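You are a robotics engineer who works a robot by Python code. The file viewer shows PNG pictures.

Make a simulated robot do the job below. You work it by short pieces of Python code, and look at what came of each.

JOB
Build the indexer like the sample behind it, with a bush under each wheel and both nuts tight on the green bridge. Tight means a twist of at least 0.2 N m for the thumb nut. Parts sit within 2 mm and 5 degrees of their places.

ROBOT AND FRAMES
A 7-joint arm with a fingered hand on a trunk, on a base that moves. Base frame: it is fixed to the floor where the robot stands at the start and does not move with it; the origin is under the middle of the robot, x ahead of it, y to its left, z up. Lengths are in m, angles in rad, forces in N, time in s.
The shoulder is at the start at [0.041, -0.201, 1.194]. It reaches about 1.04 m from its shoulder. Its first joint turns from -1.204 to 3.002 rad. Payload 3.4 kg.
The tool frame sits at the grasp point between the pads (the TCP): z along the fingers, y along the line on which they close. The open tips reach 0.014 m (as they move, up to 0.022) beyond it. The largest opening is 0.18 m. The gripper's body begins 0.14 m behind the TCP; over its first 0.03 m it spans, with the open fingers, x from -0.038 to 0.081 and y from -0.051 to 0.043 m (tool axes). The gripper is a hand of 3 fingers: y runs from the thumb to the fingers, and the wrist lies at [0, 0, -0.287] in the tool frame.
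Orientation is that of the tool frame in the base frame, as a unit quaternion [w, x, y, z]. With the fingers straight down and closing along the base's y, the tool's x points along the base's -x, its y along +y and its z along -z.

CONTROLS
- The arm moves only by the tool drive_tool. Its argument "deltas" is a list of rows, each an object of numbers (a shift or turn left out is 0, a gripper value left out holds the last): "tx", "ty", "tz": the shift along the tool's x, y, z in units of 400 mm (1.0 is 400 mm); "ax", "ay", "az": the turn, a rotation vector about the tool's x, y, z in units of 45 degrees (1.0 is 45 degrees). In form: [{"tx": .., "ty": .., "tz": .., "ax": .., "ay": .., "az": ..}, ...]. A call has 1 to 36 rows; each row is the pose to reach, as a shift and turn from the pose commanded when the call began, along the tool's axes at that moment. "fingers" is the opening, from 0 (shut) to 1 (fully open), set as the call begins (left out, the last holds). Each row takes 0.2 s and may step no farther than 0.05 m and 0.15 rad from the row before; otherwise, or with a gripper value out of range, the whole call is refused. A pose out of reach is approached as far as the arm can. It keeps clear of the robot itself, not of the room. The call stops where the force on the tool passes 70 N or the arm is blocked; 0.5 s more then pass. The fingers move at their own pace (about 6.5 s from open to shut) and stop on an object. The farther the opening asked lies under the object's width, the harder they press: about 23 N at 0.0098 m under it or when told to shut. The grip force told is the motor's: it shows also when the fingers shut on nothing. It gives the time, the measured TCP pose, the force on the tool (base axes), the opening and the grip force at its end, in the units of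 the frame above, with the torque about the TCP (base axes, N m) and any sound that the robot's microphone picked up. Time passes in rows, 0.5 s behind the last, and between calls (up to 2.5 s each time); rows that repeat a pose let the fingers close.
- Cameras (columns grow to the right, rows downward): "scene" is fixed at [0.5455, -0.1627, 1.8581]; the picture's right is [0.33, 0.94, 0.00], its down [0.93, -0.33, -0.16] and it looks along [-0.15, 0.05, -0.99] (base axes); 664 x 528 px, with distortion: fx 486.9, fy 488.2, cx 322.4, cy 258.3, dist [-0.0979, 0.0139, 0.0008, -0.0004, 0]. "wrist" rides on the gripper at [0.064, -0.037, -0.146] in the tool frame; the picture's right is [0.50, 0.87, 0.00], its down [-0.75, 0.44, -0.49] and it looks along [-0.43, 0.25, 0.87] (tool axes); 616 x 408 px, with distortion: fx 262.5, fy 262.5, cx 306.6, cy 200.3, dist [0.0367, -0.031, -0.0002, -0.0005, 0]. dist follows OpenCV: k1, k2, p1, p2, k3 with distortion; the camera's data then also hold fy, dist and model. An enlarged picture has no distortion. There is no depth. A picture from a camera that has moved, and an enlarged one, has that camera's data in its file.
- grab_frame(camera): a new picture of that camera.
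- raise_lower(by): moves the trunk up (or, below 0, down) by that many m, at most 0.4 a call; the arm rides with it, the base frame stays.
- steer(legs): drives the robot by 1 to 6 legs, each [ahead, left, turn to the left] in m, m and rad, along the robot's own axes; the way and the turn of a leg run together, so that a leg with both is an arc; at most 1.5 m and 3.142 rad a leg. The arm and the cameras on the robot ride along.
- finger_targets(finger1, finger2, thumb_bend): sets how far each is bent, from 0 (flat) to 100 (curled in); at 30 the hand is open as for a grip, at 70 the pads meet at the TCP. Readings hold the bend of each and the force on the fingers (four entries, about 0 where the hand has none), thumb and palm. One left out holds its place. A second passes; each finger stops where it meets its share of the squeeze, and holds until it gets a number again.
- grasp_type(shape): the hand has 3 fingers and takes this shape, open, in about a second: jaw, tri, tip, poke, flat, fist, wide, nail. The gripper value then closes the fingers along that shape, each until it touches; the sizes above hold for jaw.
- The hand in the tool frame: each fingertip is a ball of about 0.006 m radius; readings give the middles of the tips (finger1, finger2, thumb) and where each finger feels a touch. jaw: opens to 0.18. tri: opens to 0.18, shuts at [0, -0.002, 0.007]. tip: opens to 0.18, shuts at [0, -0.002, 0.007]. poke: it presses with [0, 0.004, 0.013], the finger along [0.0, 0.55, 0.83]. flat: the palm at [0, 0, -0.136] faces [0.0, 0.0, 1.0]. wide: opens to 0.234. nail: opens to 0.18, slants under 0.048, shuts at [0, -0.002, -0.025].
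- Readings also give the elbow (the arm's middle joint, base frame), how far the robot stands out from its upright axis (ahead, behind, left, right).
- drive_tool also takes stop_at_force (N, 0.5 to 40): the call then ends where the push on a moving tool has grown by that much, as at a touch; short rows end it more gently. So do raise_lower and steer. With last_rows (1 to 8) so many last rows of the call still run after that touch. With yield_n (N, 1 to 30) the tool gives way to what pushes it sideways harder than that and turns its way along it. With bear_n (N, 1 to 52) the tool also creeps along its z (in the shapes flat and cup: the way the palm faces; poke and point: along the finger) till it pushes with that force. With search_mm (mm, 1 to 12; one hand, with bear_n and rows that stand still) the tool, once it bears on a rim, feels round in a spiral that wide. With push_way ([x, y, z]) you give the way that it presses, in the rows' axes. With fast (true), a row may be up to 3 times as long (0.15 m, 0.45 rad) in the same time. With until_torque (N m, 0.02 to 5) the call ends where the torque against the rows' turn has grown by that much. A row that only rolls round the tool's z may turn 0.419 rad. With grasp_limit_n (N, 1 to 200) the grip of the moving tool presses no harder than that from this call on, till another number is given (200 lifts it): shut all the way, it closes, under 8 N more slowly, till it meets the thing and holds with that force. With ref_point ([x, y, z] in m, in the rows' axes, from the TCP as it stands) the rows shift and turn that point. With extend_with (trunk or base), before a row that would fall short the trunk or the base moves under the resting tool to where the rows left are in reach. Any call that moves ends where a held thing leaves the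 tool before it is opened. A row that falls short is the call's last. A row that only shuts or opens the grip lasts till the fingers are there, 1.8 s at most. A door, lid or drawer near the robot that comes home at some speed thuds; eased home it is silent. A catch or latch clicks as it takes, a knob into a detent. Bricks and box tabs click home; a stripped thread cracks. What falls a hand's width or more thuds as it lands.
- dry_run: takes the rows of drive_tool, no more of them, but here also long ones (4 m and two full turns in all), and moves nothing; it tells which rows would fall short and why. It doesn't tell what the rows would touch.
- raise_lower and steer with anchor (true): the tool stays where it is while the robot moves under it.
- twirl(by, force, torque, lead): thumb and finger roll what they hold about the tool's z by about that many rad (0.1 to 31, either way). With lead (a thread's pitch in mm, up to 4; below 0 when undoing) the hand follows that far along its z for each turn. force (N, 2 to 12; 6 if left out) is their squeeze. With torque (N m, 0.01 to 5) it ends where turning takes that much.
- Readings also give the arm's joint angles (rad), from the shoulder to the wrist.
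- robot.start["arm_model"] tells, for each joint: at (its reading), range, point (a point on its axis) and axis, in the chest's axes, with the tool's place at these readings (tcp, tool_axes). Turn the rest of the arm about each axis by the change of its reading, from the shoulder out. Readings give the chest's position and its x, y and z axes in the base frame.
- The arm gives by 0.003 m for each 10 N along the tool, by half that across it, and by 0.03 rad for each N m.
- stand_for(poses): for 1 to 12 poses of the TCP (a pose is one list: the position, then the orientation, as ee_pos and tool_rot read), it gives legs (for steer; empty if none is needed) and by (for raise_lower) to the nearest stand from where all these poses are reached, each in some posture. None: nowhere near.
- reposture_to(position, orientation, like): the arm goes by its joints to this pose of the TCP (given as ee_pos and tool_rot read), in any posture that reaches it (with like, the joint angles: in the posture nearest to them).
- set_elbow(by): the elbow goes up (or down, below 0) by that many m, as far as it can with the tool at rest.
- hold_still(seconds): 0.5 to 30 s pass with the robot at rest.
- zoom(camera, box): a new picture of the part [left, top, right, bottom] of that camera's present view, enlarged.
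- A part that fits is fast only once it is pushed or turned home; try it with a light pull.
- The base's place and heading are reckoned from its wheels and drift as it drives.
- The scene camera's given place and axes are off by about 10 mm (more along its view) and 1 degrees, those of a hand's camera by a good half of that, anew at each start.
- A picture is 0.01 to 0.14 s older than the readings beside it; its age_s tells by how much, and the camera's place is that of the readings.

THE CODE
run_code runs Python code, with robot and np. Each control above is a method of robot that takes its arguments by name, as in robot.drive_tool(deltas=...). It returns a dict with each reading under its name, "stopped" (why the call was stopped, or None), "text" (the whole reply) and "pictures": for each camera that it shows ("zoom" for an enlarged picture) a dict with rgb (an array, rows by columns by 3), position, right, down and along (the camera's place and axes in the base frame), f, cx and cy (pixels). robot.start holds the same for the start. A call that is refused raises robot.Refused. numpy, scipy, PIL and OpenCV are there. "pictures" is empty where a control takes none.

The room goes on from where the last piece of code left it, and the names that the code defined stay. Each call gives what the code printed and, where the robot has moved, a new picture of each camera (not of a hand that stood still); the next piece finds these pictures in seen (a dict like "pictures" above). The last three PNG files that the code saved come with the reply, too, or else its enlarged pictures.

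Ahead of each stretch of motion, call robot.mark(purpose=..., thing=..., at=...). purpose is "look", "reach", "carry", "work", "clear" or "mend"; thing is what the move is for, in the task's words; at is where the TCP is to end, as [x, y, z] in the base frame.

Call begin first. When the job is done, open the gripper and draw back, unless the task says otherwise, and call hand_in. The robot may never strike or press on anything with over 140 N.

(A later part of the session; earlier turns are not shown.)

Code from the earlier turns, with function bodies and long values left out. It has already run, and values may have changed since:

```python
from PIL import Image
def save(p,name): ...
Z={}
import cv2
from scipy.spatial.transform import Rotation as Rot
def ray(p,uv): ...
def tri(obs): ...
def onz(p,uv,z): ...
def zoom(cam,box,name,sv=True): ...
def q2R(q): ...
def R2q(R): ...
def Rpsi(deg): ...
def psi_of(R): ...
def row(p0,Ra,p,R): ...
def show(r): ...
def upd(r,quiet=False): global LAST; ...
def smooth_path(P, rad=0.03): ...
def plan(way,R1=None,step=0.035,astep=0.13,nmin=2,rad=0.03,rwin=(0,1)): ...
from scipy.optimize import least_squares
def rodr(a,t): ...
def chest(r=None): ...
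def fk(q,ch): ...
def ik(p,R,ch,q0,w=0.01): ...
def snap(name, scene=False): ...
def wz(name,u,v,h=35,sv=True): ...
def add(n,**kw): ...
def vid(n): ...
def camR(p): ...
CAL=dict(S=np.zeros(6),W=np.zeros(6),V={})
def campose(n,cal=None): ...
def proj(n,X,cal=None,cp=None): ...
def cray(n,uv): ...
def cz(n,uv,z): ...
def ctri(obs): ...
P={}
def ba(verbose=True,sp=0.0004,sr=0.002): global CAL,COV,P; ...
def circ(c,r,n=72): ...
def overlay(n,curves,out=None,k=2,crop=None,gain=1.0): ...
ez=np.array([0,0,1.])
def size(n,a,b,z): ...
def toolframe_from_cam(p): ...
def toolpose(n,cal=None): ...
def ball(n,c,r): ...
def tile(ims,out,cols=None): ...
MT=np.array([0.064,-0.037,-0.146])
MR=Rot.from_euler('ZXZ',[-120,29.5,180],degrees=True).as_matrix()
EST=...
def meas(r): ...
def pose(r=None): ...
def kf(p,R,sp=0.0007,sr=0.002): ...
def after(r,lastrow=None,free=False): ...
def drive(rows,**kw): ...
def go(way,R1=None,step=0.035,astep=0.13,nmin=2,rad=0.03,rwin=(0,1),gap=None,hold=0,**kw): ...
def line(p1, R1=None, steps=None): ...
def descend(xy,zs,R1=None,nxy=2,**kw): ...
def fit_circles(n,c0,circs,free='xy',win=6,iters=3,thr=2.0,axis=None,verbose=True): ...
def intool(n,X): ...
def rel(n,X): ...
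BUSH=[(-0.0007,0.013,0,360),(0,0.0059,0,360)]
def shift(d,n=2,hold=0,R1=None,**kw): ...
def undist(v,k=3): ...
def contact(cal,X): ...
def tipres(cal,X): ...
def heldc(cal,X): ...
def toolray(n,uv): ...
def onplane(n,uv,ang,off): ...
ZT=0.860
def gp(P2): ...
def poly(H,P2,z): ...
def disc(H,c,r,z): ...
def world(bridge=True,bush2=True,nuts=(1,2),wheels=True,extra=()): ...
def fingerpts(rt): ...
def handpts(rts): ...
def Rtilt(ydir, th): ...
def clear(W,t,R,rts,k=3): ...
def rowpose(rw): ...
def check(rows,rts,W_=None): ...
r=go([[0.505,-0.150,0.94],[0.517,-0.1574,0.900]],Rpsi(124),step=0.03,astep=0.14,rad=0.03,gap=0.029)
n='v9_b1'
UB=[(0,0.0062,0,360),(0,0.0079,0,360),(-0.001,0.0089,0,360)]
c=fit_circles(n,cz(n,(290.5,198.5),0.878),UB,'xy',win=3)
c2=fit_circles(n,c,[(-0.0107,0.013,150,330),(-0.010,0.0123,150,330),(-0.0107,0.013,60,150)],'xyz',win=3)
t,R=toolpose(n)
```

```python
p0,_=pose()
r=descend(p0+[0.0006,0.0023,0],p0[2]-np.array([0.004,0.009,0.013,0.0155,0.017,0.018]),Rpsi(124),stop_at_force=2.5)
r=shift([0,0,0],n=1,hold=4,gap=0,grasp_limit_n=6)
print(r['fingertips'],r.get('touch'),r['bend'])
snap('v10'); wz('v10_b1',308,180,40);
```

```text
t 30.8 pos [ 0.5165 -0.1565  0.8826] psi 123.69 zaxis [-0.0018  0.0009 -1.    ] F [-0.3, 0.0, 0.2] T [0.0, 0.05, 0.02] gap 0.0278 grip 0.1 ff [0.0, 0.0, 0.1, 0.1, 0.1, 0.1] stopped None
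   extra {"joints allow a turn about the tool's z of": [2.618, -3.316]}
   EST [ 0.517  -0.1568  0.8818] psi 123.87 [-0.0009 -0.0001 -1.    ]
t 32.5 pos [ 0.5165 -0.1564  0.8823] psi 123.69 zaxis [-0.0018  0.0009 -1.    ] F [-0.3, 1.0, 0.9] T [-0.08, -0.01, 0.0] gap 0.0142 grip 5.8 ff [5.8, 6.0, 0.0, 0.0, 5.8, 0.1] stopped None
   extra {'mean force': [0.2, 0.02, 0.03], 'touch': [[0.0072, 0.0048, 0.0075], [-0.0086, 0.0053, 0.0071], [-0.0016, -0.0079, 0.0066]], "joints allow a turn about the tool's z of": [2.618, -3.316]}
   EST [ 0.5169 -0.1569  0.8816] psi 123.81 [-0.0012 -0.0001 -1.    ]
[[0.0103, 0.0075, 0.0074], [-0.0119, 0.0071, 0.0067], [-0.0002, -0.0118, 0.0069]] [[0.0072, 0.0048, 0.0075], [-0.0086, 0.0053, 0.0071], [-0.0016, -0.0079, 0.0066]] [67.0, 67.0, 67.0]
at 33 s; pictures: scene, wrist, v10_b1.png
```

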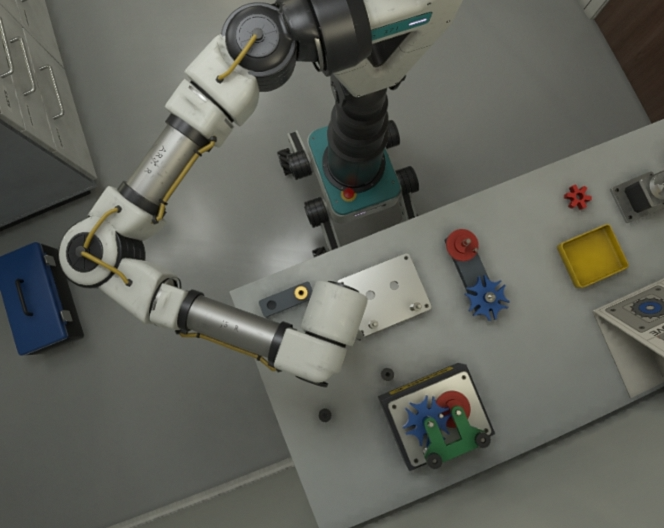

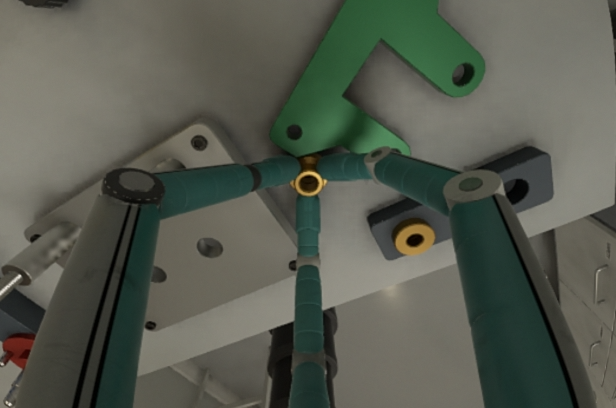

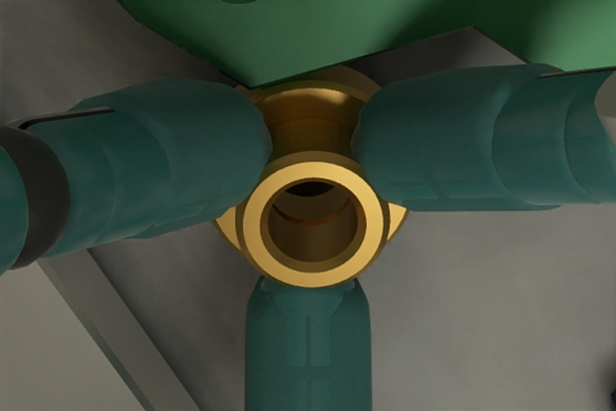

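```python
W=world()
RS=Rtilt(243,71); TS=np.array([0.640,-0.265,ZT+0.034])
p0,_=pose()
way=[p0+[0,0,0.04],[0.60,-0.22,0.93],TS+[0,0,0.025],TS]
rows=plan(way,RS,step=0.02,astep=0.11,rad=0.025,rwin=(0.1,0.92))
check(rows,(13,13,13)); print(len(rows)); d=robot.dry_run(deltas=rows); print(d['text'])
```

```text
[('th0', 2.6), ('th0', 4.9), ('th1', 8.9), ('th1', 15.2), ('f11', 24.4), ('f11', 32.1), ('f11', 36.6), ('f11', 37.6), ('f11', 38.5), ('f11', 39.6), ('f11', 40.9), ('f12', 42.0), ('f12', 41.6), ('f22', 41.8), ('f22', 39.0), ('f23', 36.6), ('f27', 33.4), ('f28', 28.8), ('f28', 23.8), ('f18', 18.8), ('f18', 15.6), ('f18', 14.5)]
22
every row is in reach
fingertips at the last pose, as now bent (base frame): [[0.652, -0.266, 0.886], [0.632, -0.255, 0.886], [0.645, -0.255, 0.904]]
at 33 s; pictures: scene, wrist
```

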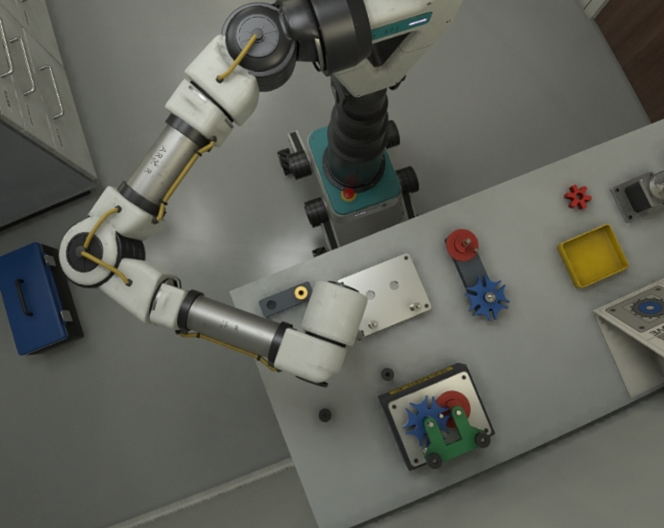

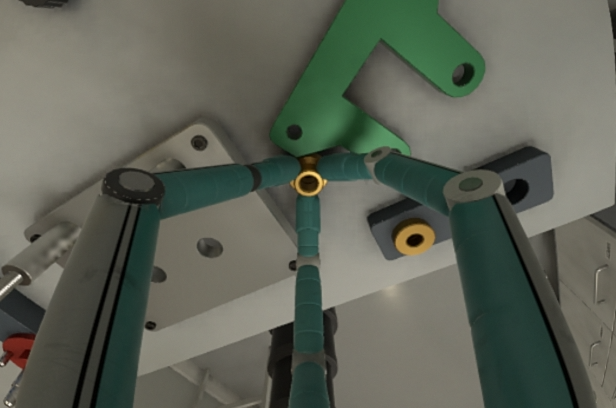

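```python
robot.mark(purpose='mend',thing='fallen bush',at=[0.640,-0.265,0.88])
r=drive(rows)
print(r['fingertips'],r.get('touch'),r['joint angles'],r['elbow'])
snap('v11',True); undist('v11'); wz('v11_b1',308,175,50); zoom('scene',[255,345,365,435],'S11_a')
```

```text
t 37.2 pos [ 0.6404 -0.2656  0.8954] psi 152.85 zaxis [ 0.431   0.842  -0.3245] F [-0.1, 0.7, -0.4] T [0.01, 0.03, -0.01] gap 0.0143 grip 5.6 ff [5.8, 6.0, 0.1, 0.0, 5.2, 0.0] stopped None
   extra {'touch': [[0.007, 0.0057, 0.0087], [-0.0077, 0.0045, 0.007], [0.0005, -0.0077, 0.0069]], "joints allow a turn about the tool's z of": [5.236, -0.873]}
   EST [ 0.6401 -0.265   0.8944] psi 152.95 [ 0.4299  0.8425 -0.3247]
[[0.0093, 0.0078, 0.0065], [-0.0119, 0.0071, 0.0067], [-0.0002, -0.0118, 0.0069]] [[0.007, 0.0057, 0.0087], [-0.0077, 0.0045, 0.007], [0.0005, -0.0077, 0.0069]] [0.831, 1.415, -1.347, 1.504, -0.079, 0.916, -2.063] [0.1839, -0.5026, 1.1324]
at 37 s; pictures: scene, wrist, v11_b1.png, S11_a.png
```

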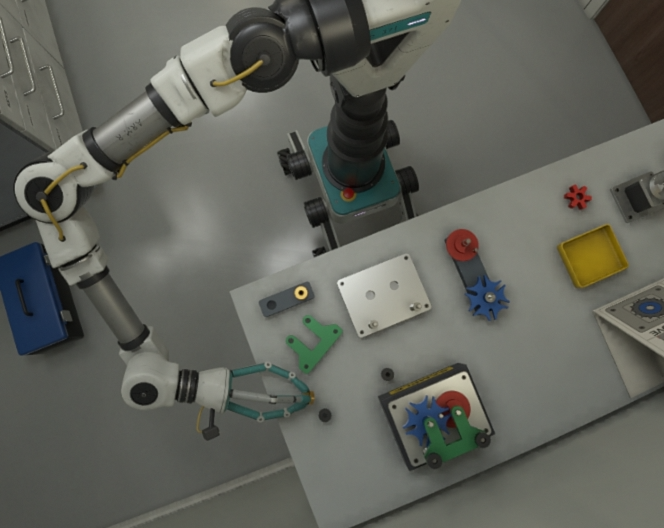

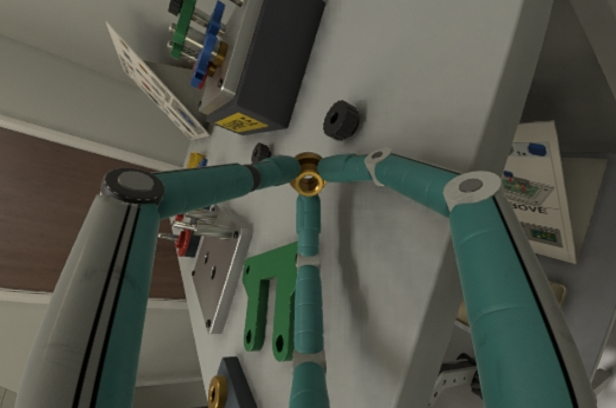

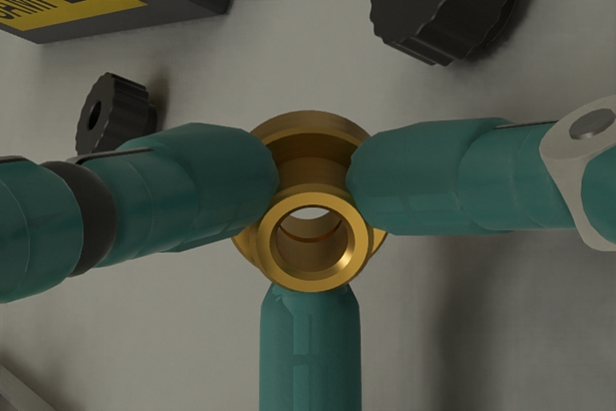

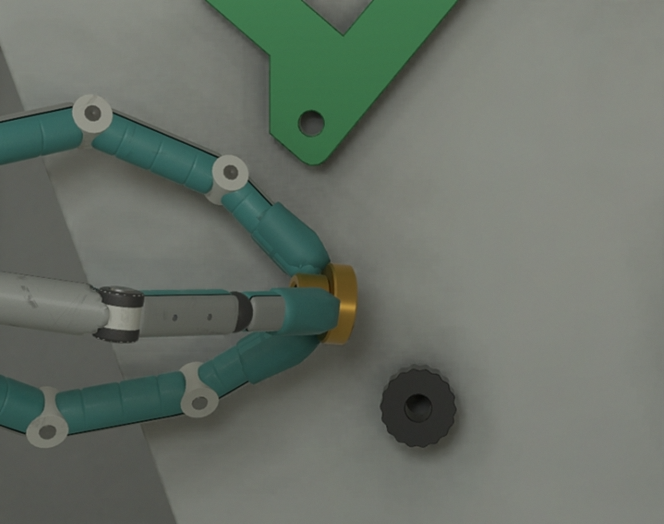

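```python
p=wz('v11_smp',212,52,52,False); im=Image.fromarray(p['rgb']).resize((1232,822),Image.BICUBIC).rotate(-70,expand=True); im.save('smp.png')
wz('v11_nut',325,128,40); wz('v11_plate',215,265,72)
```

```text
at 37 s; pictures: smp.png, v11_nut.png, v11_plate.png
```

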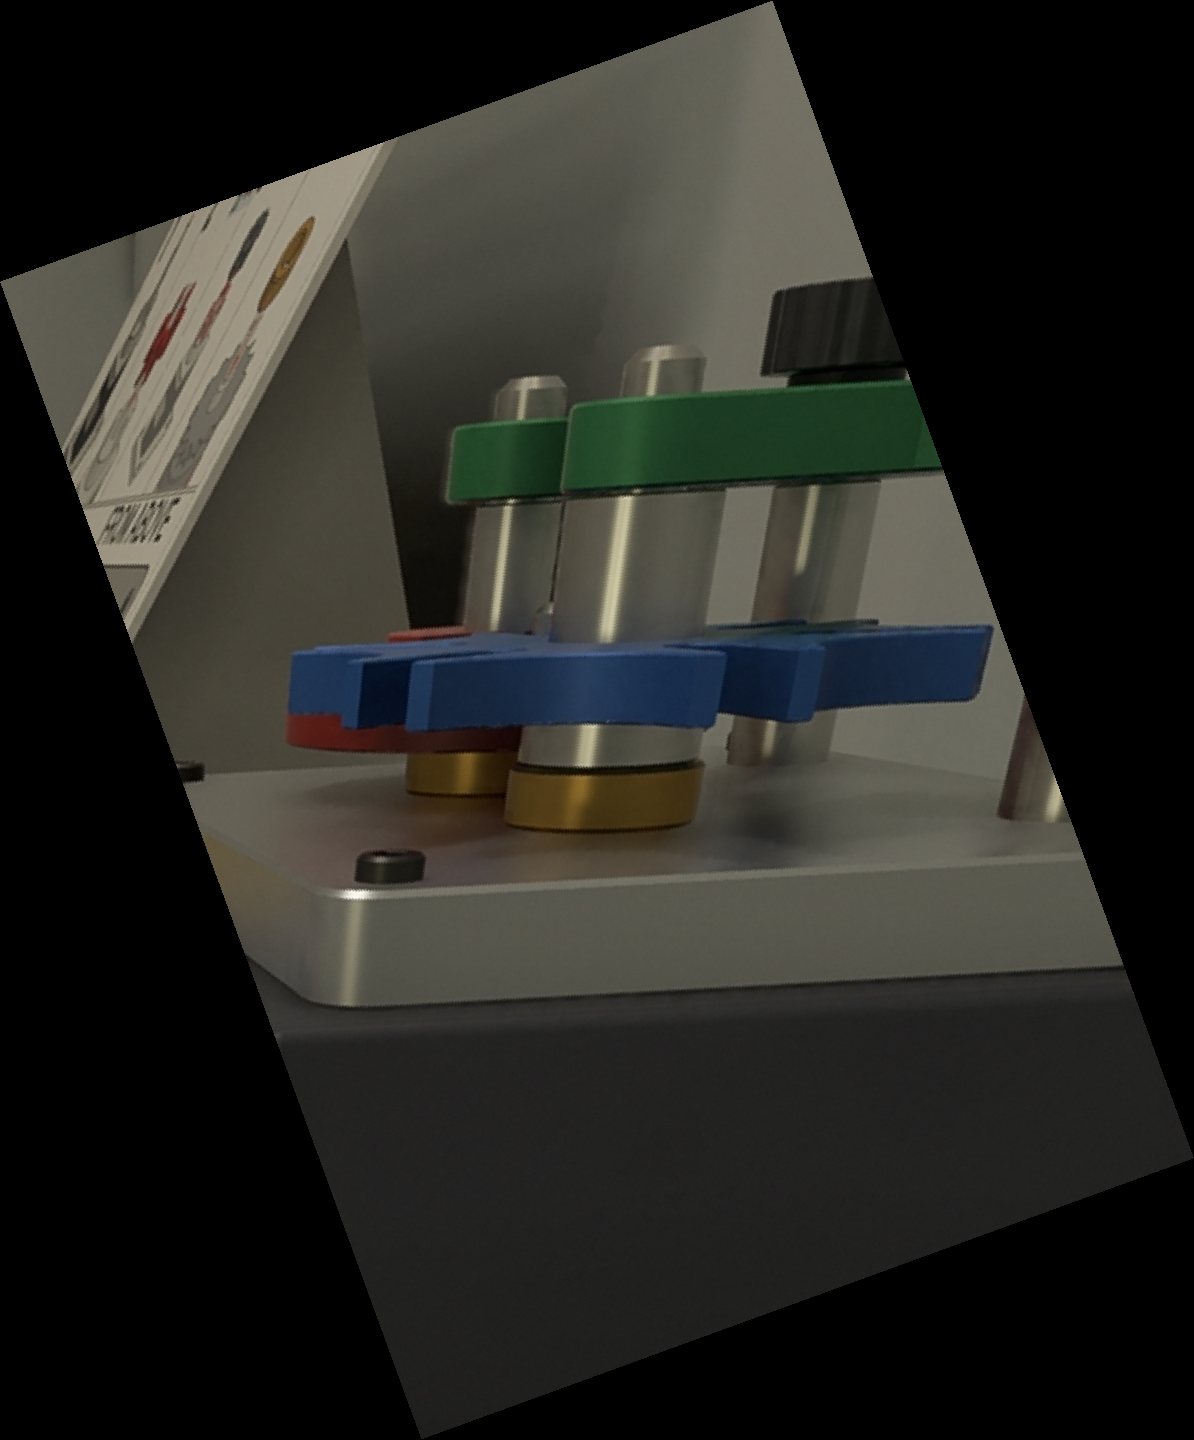

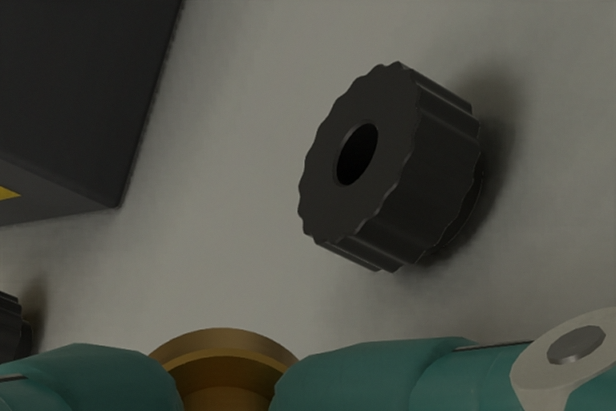

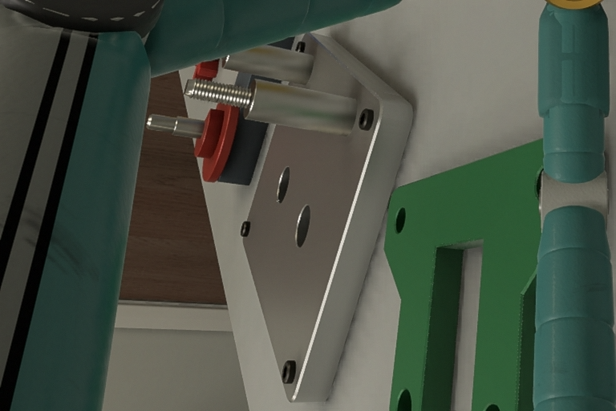

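```python
p0,_=pose()
r=descend(p0,[0.890,0.886,0.883,0.8815,0.8805,0.8795,0.8785,0.8775,0.8765],stop_at_force=2.0)
print(r['fingertips'],r.get('touch'))
snap('v12'); wz('v12_b1',318,200,60);
```

```text
t 39.5 pos [ 0.6404 -0.2648  0.8812] psi 152.88 zaxis [ 0.4293  0.8418 -0.3274] F [-0.4, -0.1, 1.1] T [0.02, 0.05, -0.02] gap 0.016 grip 5.9 ff [6.1, 7.1, 0.0, 0.1, 5.1, 0.1] stopped stopped in row 9: the force on the tool changed by as much as was asked; the commanded pose now lies on the row's line, as far along as the tool got
   extra {'touch': [[0.0088, 0.006, 0.0073], [-0.0086, 0.0045, 0.0075], [-0.0004, -0.0078, 0.0068]], "joints allow a turn about the tool's z of": [5.236, -0.873], 'stopped in row 9': "the force on the tool changed by as much as was asked; the commanded pose now lies on the row's line, as far along as the tool got"}
   EST [ 0.6408 -0.2648  0.8804] psi 152.95 [ 0.4292  0.8424 -0.3258]
[[0.0113, 0.0061, 0.0074], [-0.0121, 0.0065, 0.0056], [0.0002, -0.0126, 0.007]] [[0.0088, 0.006, 0.0073], [-0.0086, 0.0045, 0.0075], [-0.0004, -0.0078, 0.0068]]
at 40 s; pictures: scene, wrist, v12_b1.png
```

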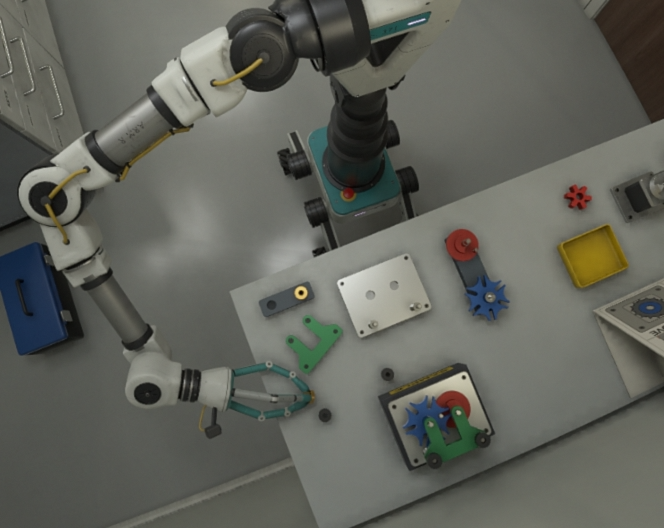

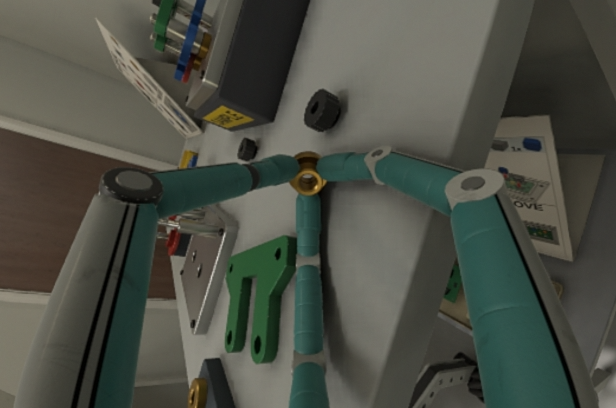

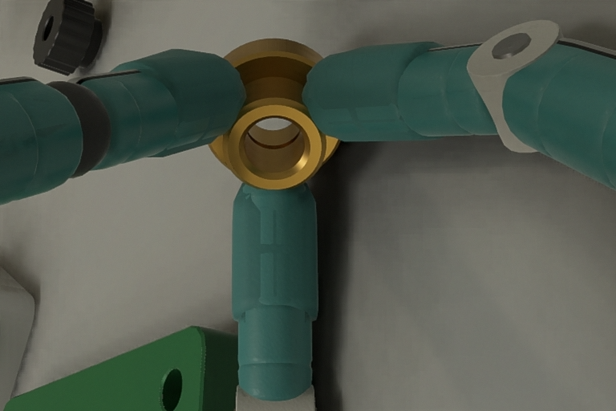

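```python
r=shift([0,0,0.0035],n=4,hold=2,gap=0.034)
print(r['fingertips'],r.get('touch'))
snap('v13',True); wz('v13_b1',318,185,50); zoom('scene',[258,354,368,442],'S13_a')
```

```text
t 42.2 pos [ 0.6388 -0.2639  0.8838] psi 152.85 zaxis [ 0.4296  0.8426 -0.3248] F [-0.6, 0.3, 2.2] T [-0.01, 0.12, -0.01] gap 0.0356 grip 0.1 ff [0.1, 2.0, 0.0, 0.1, 0.0, 0.0] stopped None
   extra {'mean force': [-0.23, -0.27, 2.7], 'touch': [None, [-0.0444, 0.0318, -0.0196], None], "joints allow a turn about the tool's z of": [5.236, -0.873]}
   EST [ 0.6402 -0.2646  0.8836] psi 152.93 [ 0.4287  0.8427 -0.3256]
[[0.0201, 0.0114, 0.008], [-0.0224, 0.0138, 0.0088], [0.0, -0.0241, 0.0073]] [None, [-0.0444, 0.0318, -0.0196], None]
at 42 s; pictures: scene, wrist, v13_b1.png, S13_a.png
```

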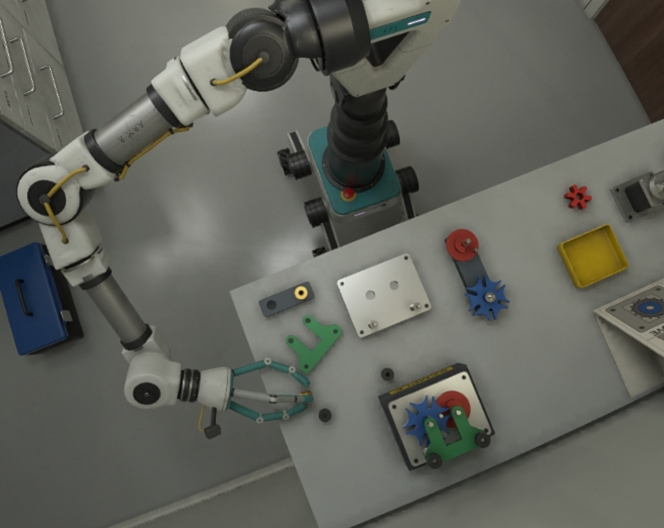

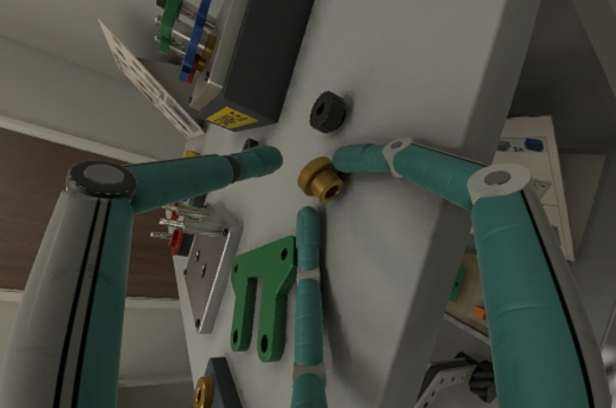

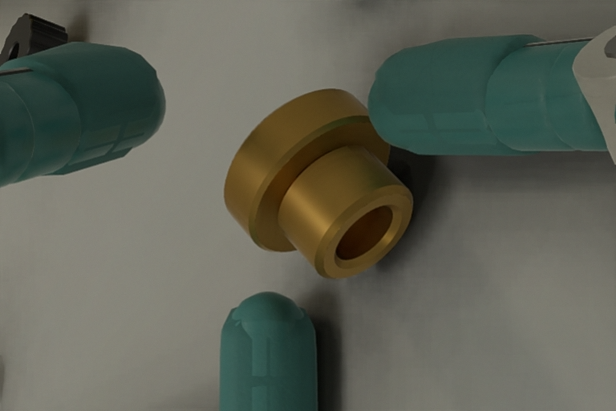

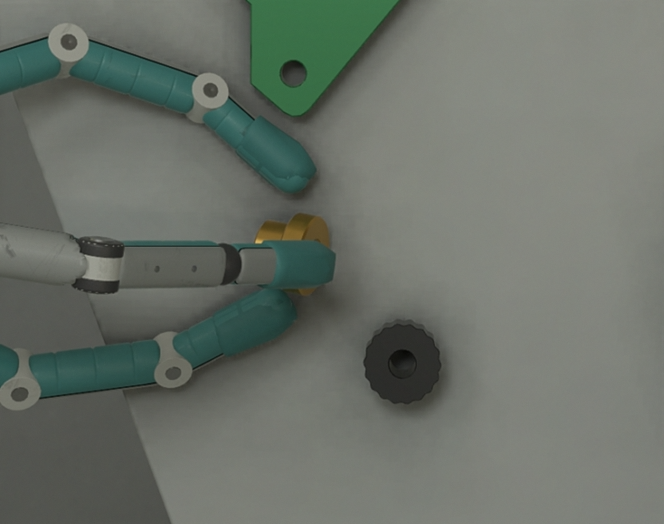

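```python
def circ3(c,a,r,n=72):
    a=a/np.linalg.norm(a); u=np.cross(a,[0.1,0.2,1.0]);u/=np.linalg.norm(u);v=np.cross(a,u);t=np.linspace(0,2*np.pi,n); return c+r*(np.outer(np.cos(t),u)+np.outer(np.sin(t),v))
def leanbush(x,y,z,az,tilt=22.8):
    a=np.radians(az);tl=np.radians(tilt); s=np.array([np.cos(a)*np.cos(tl),np.sin(a)*np.cos(tl),-np.sin(tl)]); E=np.array([x,y,z])
    return s,[circ3(E,s,.0079),circ3(E-.001*s,s,.0089),circ3(E-.010*s,s,.0089),circ3(E-.0107*s,s,.013),circ3(E-.0173*s,s,.013),circ3(E,s,.0062)]
E=cz('v13_b1',(365,233.5),ZT+0.0079); print(E,rel('v13_b1',E))
def fitpts(n,x0,clicks,free):
    def f(x):
        y=np.array(x0,float); y[free]=x; _,C=leanbush(*y); r=[]
        for i,uv in clicks:
            D=np.array([np.interp(np.linspace(0,71,720),np.arange(72),C[i][:,k]) for k in range(3)]).T; r.append(np.linalg.norm(proj(n,D)-uv,axis=1).min())
        return r
    s=least_squares(f,np.array(x0,float)[free],x_scale=np.array([1e-3,1e-3,1e-3,3,3])[free],diff_step=1e-4); y=np.array(x0,float); y[free]=s.x; print(y,np.round(s.fun,1)); return y
y=fitpts('v13_b1',[*E,243,22.8],[(4,(223,188)),(4,(270,117)),(4,(331,88)),(3,(275,251)),(3,(290,143)),(1,(413,203)),(1,(335,279)),(1,(385,256)),(2,(279,215)),(2,(345,146))],[0,1,3])
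s,C=leanbush(*y)
tile([overlay('v13_b1',C,k=3,crop=[190,60,450,310],gain=1.6),overlay('S13_a',C,k=6,crop=[230,190,360,315],gain=1.6)],'o1.png')
```

```text
[ 0.6406 -0.2684  0.8679] [ 0.     -0.0034 -0.0152]
[  0.6411  -0.2694   0.8679 245.3786  22.8   ] [4.8 1.7 1.5 4.3 7.9 2.2 4.  7.2 0.1 3.7]
at 42 s; pictures: o1.png
```

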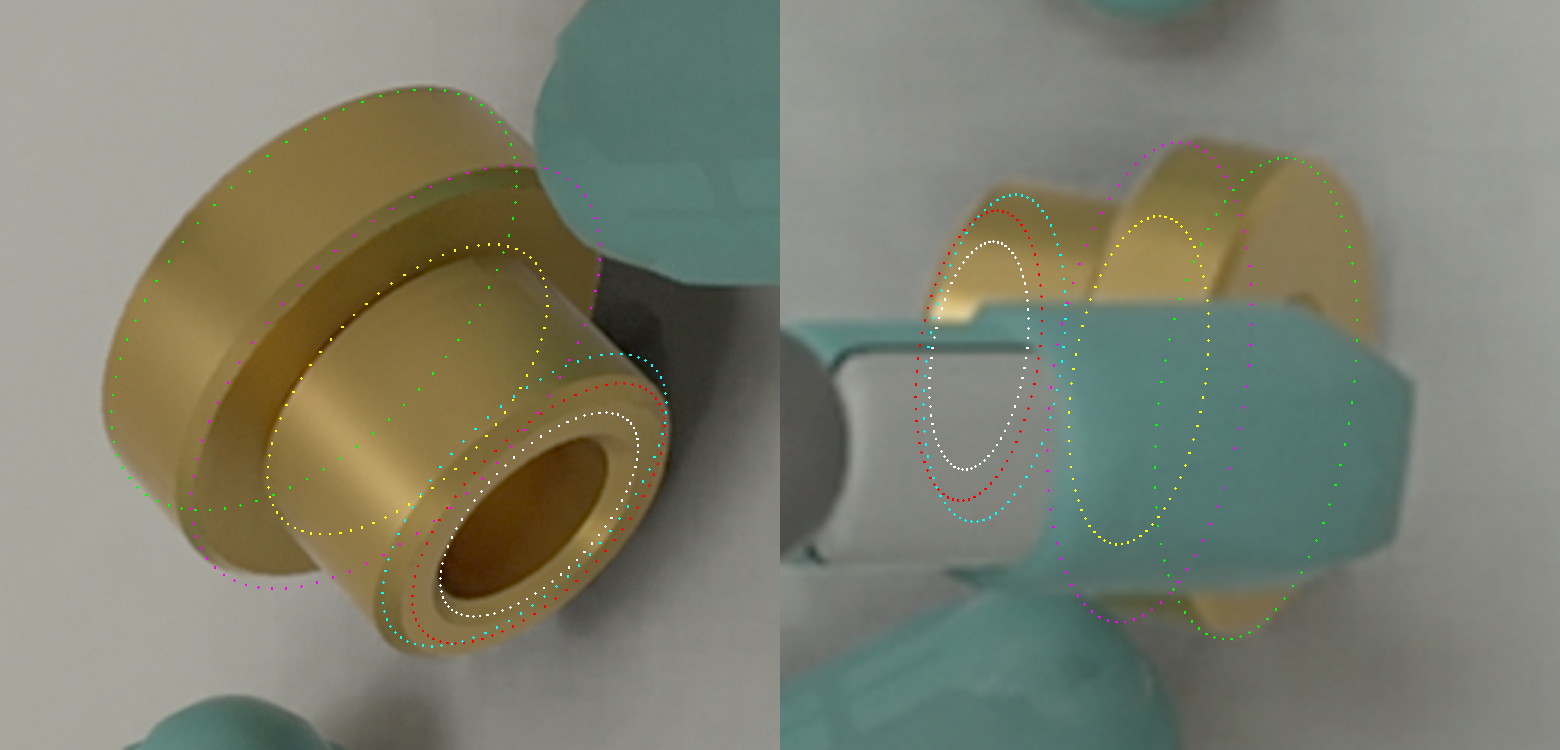

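```python
y=fitpts('v13_b1',[*y[:4],27],[(4,(223,188)),(4,(270,117)),(4,(331,88)),(3,(275,251)),(3,(290,143)),(1,(413,203)),(1,(335,279)),(1,(385,256)),(2,(279,215)),(2,(345,146)),(1,(350,206)),(2,(305,168))],[0,1,2,3,4])
RV=Rpsi(y[3]-90); dv=np.array([np.cos(np.radians(y[3])),np.sin(np.radians(y[3])),0])
piv=np.array([y[0],y[1],ZT])-0.004*dv
tv=piv+dv*(-0.024+0.024)+ez*(0.031+0.007+0.006); print(tv)
p0,_=pose()
rows=plan([p0+[0,0,0.034],tv+[0,0,0.008],tv],RV,step=0.02,astep=0.14,rad=0.01,rwin=(0.15,1)); check(rows,(24,24,24),world(extra=[(piv-0.009*dv,0.0135,ZT+0.026)]))
print(robot.dry_run(deltas=rows)['text'])
```

```text
[  0.6396  -0.2744   0.8719 237.7076  16.393 ] [2.4 1.  0.4 0.1 5.5 2.2 0.3 0.4 4.7 0.  2.6 1.8]
[ 0.6417 -0.271   0.904 ]
[('f10', -4.1), ('f10', -4.2), ('f10', -4.1), ('f10', -4.2), ('f10', -3.7), ('f10', -3.1), ('f10', -0.4), ('f11', 4.1), ('f11', 8.6), ('f11', 12.9), ('f11', 14.4), ('th1', 11.4), ('th1', 6.9), ('th1', 4.3), ('th1', 3.4)]
every row is in reach
fingertips at the last pose, as now bent (base frame): [[0.653, -0.292, 0.896], [0.616, -0.27, 0.896], [0.655, -0.25, 0.897]]
at 42 s; pictures: scene, wrist
```

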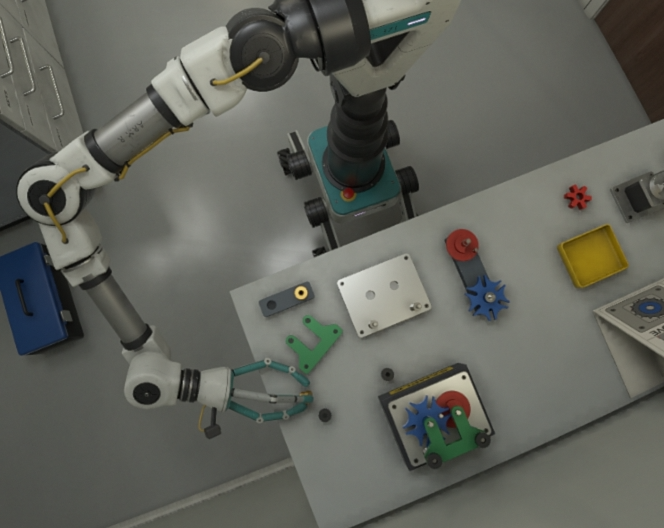

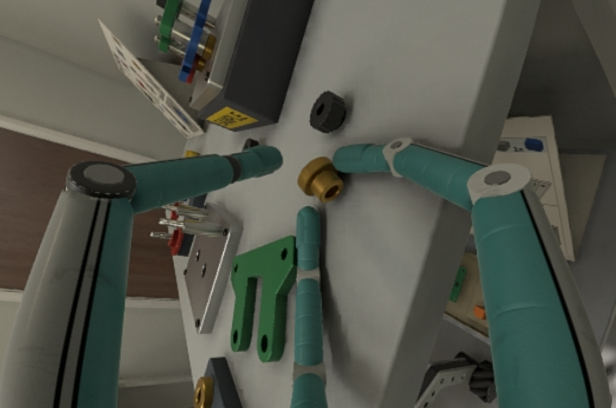

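```python
dv=np.array([np.cos(np.radians(243)),np.sin(np.radians(243)),0]); tv=np.array([0.641,-0.269,0.907])-0.001*dv
side=np.array([-0.89,0.45,0])
robot.mark(purpose='mend',thing='fallen bush',at=tv.tolist())
r=go([p0+[0,0,0.004]+0.003*side,p0+[0,0,0.036]+0.003*side,tv+[0,0,0.008],tv],Rpsi(153),step=0.02,astep=0.14,rad=0.01,rwin=(0.25,1))
print(r['fingertips'],r['joint angles'])
snap('v14',True); undist('v14'); wz('v14_b1',308,165,44);
```

```text
17 rows
t 46.0 pos [ 0.6417 -0.2675  0.9078] psi 153.18 zaxis [ 0.0092  0.004  -1.    ] F [0.5, -0.3, -0.7] T [0.02, 0.01, -0.01] gap 0.0346 grip 0.0 ff [0.0, 0.1, 0.1, 0.0, 0.0, 0.0] stopped None
   extra {"joints allow a turn about the tool's z of": [3.665, -2.269]}
   EST [ 0.6415 -0.2682  0.9068] psi 153.26 [ 0.0092  0.0036 -1.    ]
[[0.0201, 0.0114, 0.008], [-0.0196, 0.0122, 0.0072], [0.0, -0.0241, 0.0073]] [1.581, 1.063, -1.484, 1.51, -1.607, 1.595, -0.658]
at 46 s; pictures: scene, wrist, v14_b1.png
```

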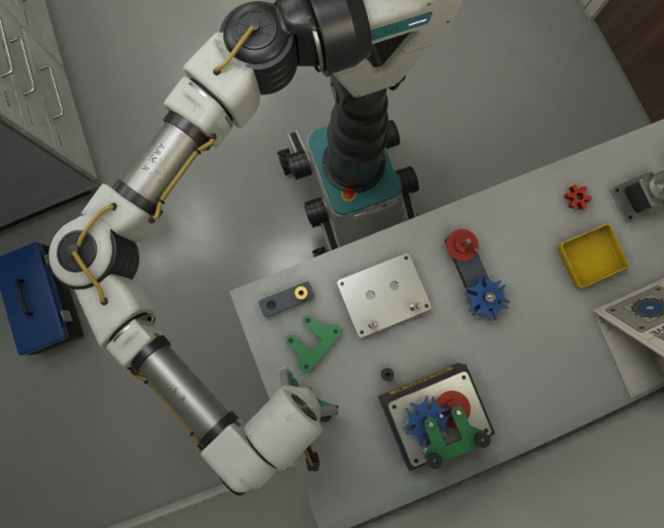

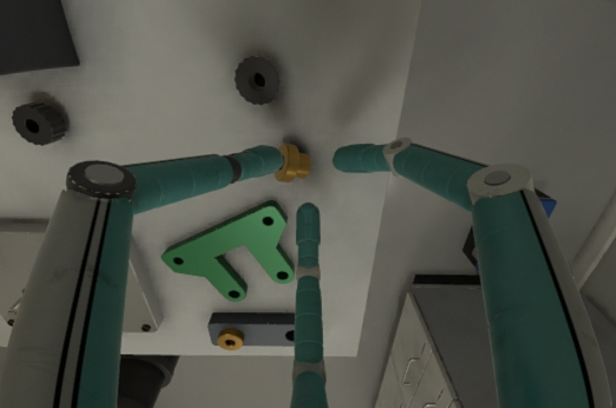

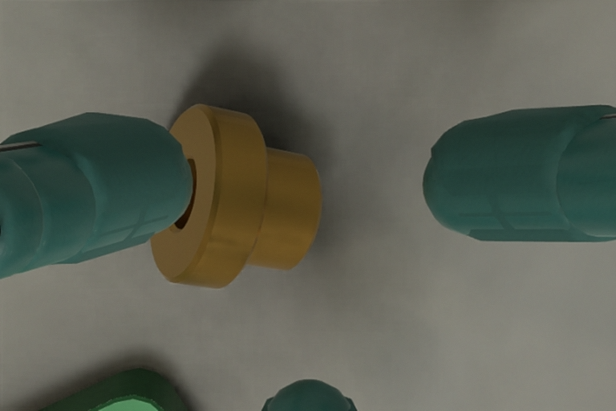

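```python
wz('v14_n1',258,80,36,False); wz('v14_n2',52,122,34,False); wz('v14_b2',200,332,40,False); wz('v14_br',225,252,54,False)
tile([overlay('v14_n1',[circ(P['nut1'],.0047)],k=1,gain=1.8),overlay('v14_n2',[circ(P['nut2'],.0047)],k=1,gain=1.8),
overlay('v14_b2',[circ(P['bushL'],.0059),circ(P['scrA'],.004)],k=1,gain=1.6),overlay('v14_br',[],k=1,gain=1.6)],'o1.png',2)
n='v14_b1'; E=cz(n,(295,212),ZT+0.0079)
def fitpts(n,x0,clicks,free):
    sc=np.array([1e-3,1e-3,1e-3,3,3])[free]
    def f(x):
        y=np.array(x0,float); y[free]+=x*sc; _,C=leanbush(*y); r=[]
        for i,uv in clicks:
            r.append(cv2.pointPolygonTest(proj(n,C[i]).astype(np.float32).reshape(-1,1,2),(float(uv[0]),float(uv[1])),True))
        return np.array(r)
    x=np.zeros(len(free))
    for it in range(15):
        r=f(x); J=np.array([(f(x+0.05*e)-r)/0.05 for e in np.eye(len(x))]).T; x=x-0.7*np.linalg.lstsq(J,r,rcond=None)[0]
    y=np.array(x0,float); y[free]+=x*sc; print(y,np.round(f(x),1)); return y
CL=[(4,(199,103.5)),(4,(221,165)),(4,(207,243)),(4,(174,283)),(4,(150.5,243)),(3,(245,113)),(3,(267,170)),(3,(253,250)),(3,(219,288)),(1,(322,195)),(1,(286,269)),(1,(305,154))]
y=fitpts(n,[*E,262,22.8],CL,[0,1,3,4])
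s,C=leanbush(*y); overlay(n,C,'o2.png',k=3,crop=[110,70,370,320],gain=1.6); print(toolpose(n)[0])
```

```text
[  0.637   -0.2672   0.8679 253.3859  20.3795] [-0.6  3.2  1.5 -1.5 -4.7  0.   0.5 -1.1 -0.2 -7.4 -1.1 -2.3]
[ 0.6415 -0.2694  0.9053]
at 46 s; pictures: o1.png, o2.png
```

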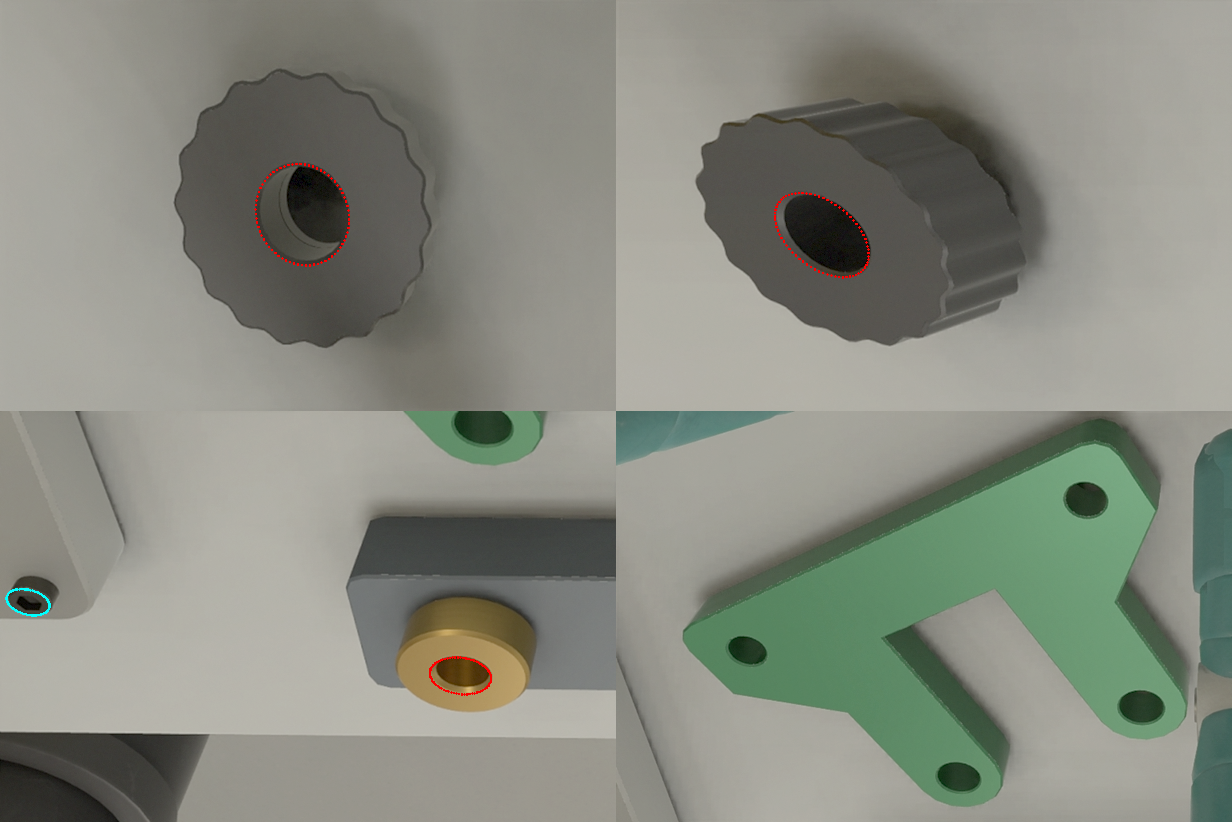

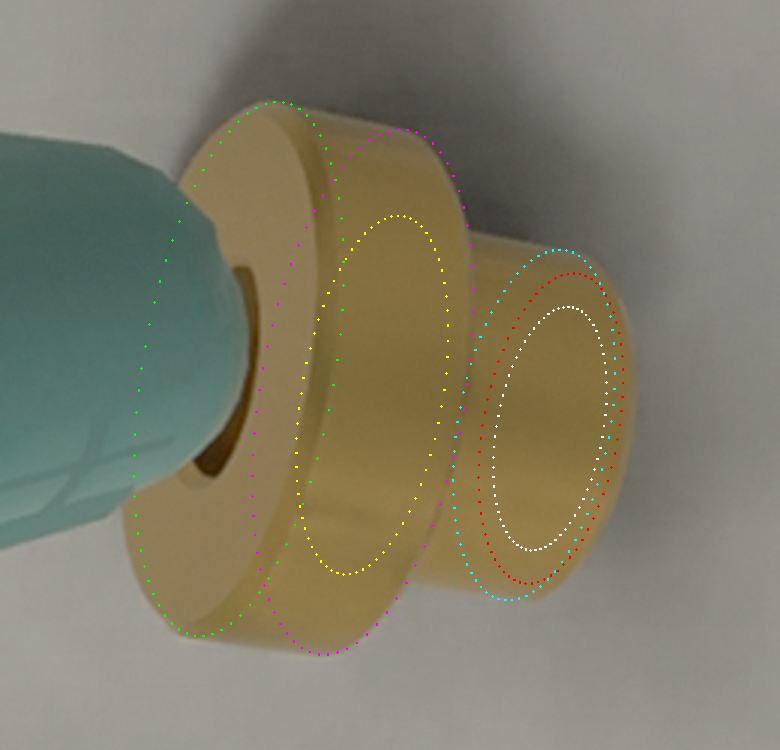

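```python
dv=np.array([np.cos(np.radians(254)),np.sin(np.radians(254)),0]); piv=np.array([0.6381,-0.2641,ZT])
p0,Ra=pose(); off=p0-toolpose('v14_b1')[0]; off[2]=0.001
def arcp(e):
    e=np.radians(e); return piv+dv*(-0.024*np.cos(e)+0.0182*np.sin(e)+0.0241)+ez*(0.024*np.sin(e)+0.0182*np.cos(e)+0.0073)+off
st=arcp(21)-0.006*dv
rows=plan([[st[0],st[1],p0[2]-0.003],st],Rpsi(164),nmin=5,rad=0.006)+[row(p0,Ra,arcp(e),Rpsi(164)) for e in (17,22,27,32,37,42,47,52,57,62,66)]
robot.mark(purpose='mend',thing='fallen bush',at=arcp(66).tolist())
r=drive(rows,stop_at_force=4)
snap('v15',True); undist('v15'); wz('v15_b1',298,165,44);
```

```text
t 49.6 pos [ 0.6298 -0.2924  0.8991] psi 164.02 zaxis [-0.0088 -0.0048 -0.9999] F [0.7, -0.2, 0.2] T [0.02, -0.01, 0.0] gap 0.0346 grip 0.0 ff [0.0, 0.0, 0.1, 0.1, 0.0, 0.0] stopped None
   extra {"joints allow a turn about the tool's z of": [3.84, -2.094]}
   EST [ 0.6297 -0.2926  0.8979] psi 163.94 [-0.0085 -0.0036 -1.    ]
at 50 s; pictures: scene, wrist, v15_b1.png
```

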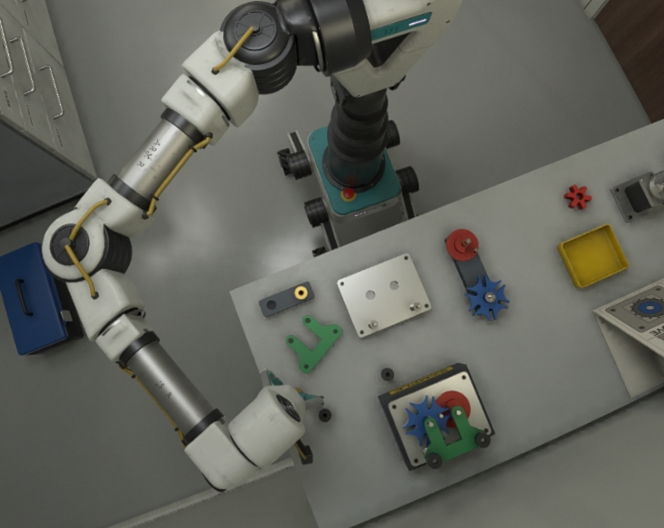

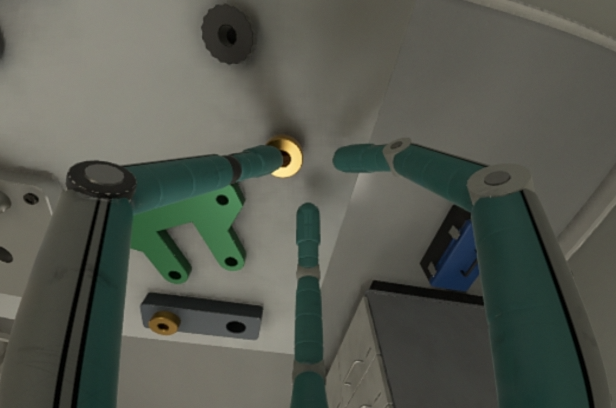

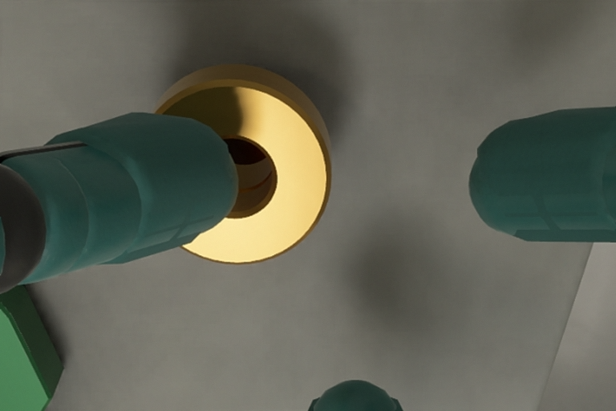

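```python
def after(r,lastrow=None,free=False):
    if lastrow is not None:
        d=np.array([lastrow.get(k,0) for k in('tx','ty','tz')])*0.4; a=np.array([lastrow.get(k,0) for k in('ax','ay','az')])*np.pi/4
        EST['p']=EST['p']+EST['R']@d; EST['R']=EST['R']@Rot.from_rotvec(a).as_matrix()
        EST['vp']+=0.0002**2+(0.002*np.linalg.norm(d))**2; EST['vr']+=0.0003**2
    p,R=meas(r)
    if not free or r['stopped'] or np.linalg.norm(p-EST['p'])>0.003: EST['vp']=1.0; EST['vr']+=0.001**2
    if Rot.from_matrix(R@EST['R'].T).magnitude()>0.02: EST['vr']=1.0
    kf(p,R,sr=0.005)
    w=r['pictures'].get('wrist') or robot.grab_frame(camera='wrist')['pictures']['wrist']
    Rc=camR(w)@MR.T; kf(w['position']-Rc@MT,Rc,sr=0.005)
    upd(r); print('   EST',EST['p'],'psi %.2f'%psi_of(EST['R']),EST['R'][:,2]); return r
EST['vr']=0.001**2
n='v15_b1'
c=fit_circles(n,cz(n,(236,177),ZT+0.0185),[(0,0.0123,150,390),(0,0.0059,170,350),(-0.0007,0.013,150,270)],'xy',win=5); print(rel(n,c))
c3=fit_circles(n,c,[(0,0.0123,150,390),(0,0.0059,170,350),(-0.0007,0.013,150,270)],'xyz',win=2.5); print(rel(n,c3))
d=rel(n,c); p0,_=pose(); g=p0+d+[0,0,0.0035]; print(g)
robot.mark(purpose='reach',thing='first bush',at=g.tolist())
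r=go([[g[0],g[1],p0[2]-0.001],g],Rpsi(158),nmin=8,rad=0.005,gap=0.038,stop_at_force=3)
snap('v16'); n='v16_b1'; wz(n,308,180,40)
c=fit_circles(n,cz(n,(308,205),ZT+0.0185),BUSH,'xy',win=14,iters=5); c=fit_circles(n,c,BUSH,'xyz',win=3); print(rel(n,c))
```

```text
v15_b1 fit [ 0.634  -0.2746  0.8785] n 112 / 135 med 0.54
[ 0.0039  0.0176 -0.0191]
v15_b1 fit [ 0.635  -0.2744  0.8812] n 107 / 135 med 0.26
[ 0.0049  0.0178 -0.0164]
[ 0.6337 -0.2749  0.8823]
8 rows
t 51.9 pos [ 0.6331 -0.2748  0.8842] psi 158.21 zaxis [ 0.0051  0.0051 -1.    ] F [0.3, -0.5, -0.2] T [-0.01, -0.01, -0.01] gap 0.0386 grip 0.1 ff [0.0, 0.0, 0.0, 0.0, 0.0, 0.0] stopped None
   extra {"joints allow a turn about the tool's z of": [3.665, -2.094]}
   EST [ 0.6334 -0.2749  0.8826] psi 158.02 [ 0.0003  0.0004 -1.    ]
v16_b1 fit [ 0.6336 -0.2742  0.8785] n 166 / 180 med 0.43
v16_b1 fit [ 0.6339 -0.2742  0.8792] n 157 / 180 med 0.26
[ 0.0011  0.0005 -0.003 ]
at 52 s; pictures: scene, wrist, v16_b1.png
```

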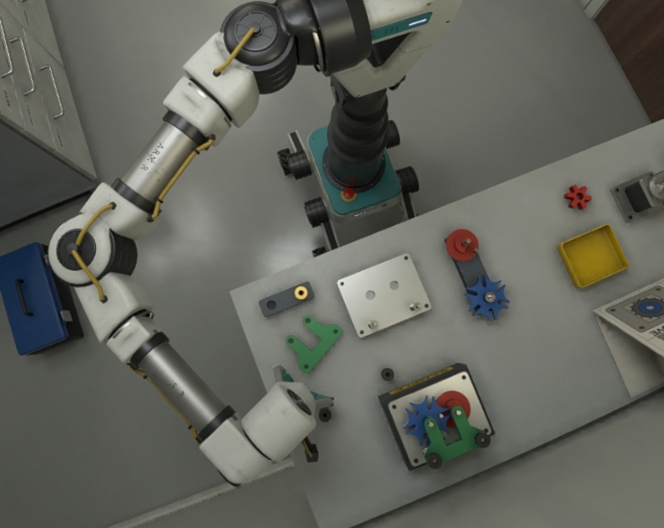

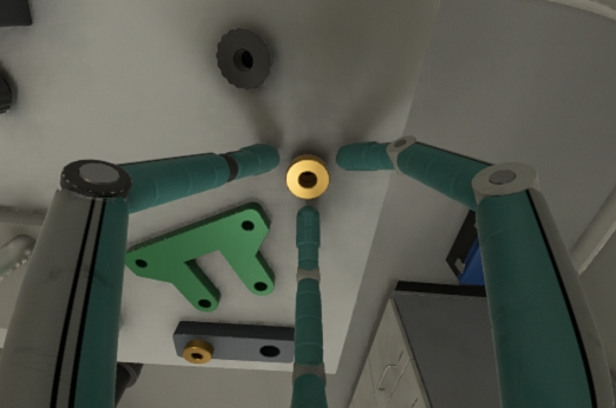

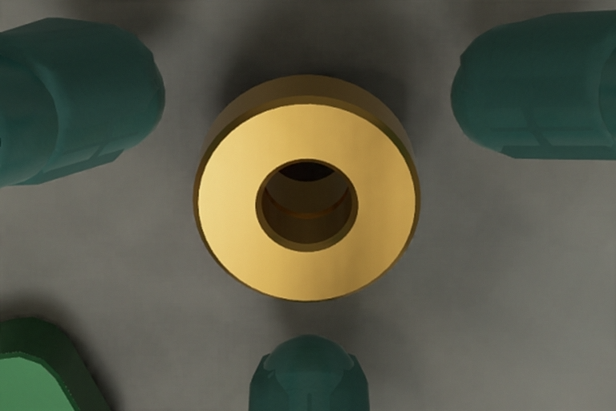

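```python
r=shift([0.0008,0.0004,-0.0008],n=1,hold=4,gap=0,grasp_limit_n=6)
print(r['fingertips'],r.get('touch'))
snap('v17'); n='v17_b1'; wz(n,308,180,40)
HB=[(-0.0007,0.013,0,360),(0,0.0123,0,360),(0,0.0059,0,360)]
c=fit_circles(n,cz(n,(310,205),ZT+0.0185),BUSH,'xy',win=14,iters=5); c=fit_circles(n,c,HB[1:],'xyz',win=3); print(rel(n,c),intool(n,c))
```

```text
t 53.3 pos [ 0.6348 -0.2747  0.8819] psi 158.21 zaxis [ 0.0051  0.0051 -1.    ] F [0.2, 0.1, 0.4] T [0.01, -0.02, -0.01] gap 0.0235 grip 3.9 ff [4.5, 3.6, 0.0, 0.1, 4.3, 0.1] stopped None
   extra {'mean force': [0.11, -0.21, 0.08], 'touch': [[0.0099, 0.006, 0.007], [-0.0121, 0.0062, 0.007], [-0.0003, -0.0142, 0.007]], "joints allow a turn about the tool's z of": [3.665, -2.094]}
   EST [ 0.6343 -0.2746  0.8816] psi 158.04 [ 0.0006  0.0008 -1.    ]
[[0.013, 0.0092, 0.0068], [-0.0155, 0.0086, 0.0076], [0.0007, -0.0181, 0.0067]] [[0.0099, 0.006, 0.007], [-0.0121, 0.0062, 0.007], [-0.0003, -0.0142, 0.007]]
v17_b1 fit [ 0.6336 -0.2736  0.8785] n 161 / 180 med 0.32
v17_b1 fit [ 0.6345 -0.2735  0.8804] n 180 / 180 med 0.38
[ 0.0006  0.0014 -0.0004] [ 0.0001 -0.0015  0.0004]
at 53 s; pictures: scene, wrist, v17_b1.png
```

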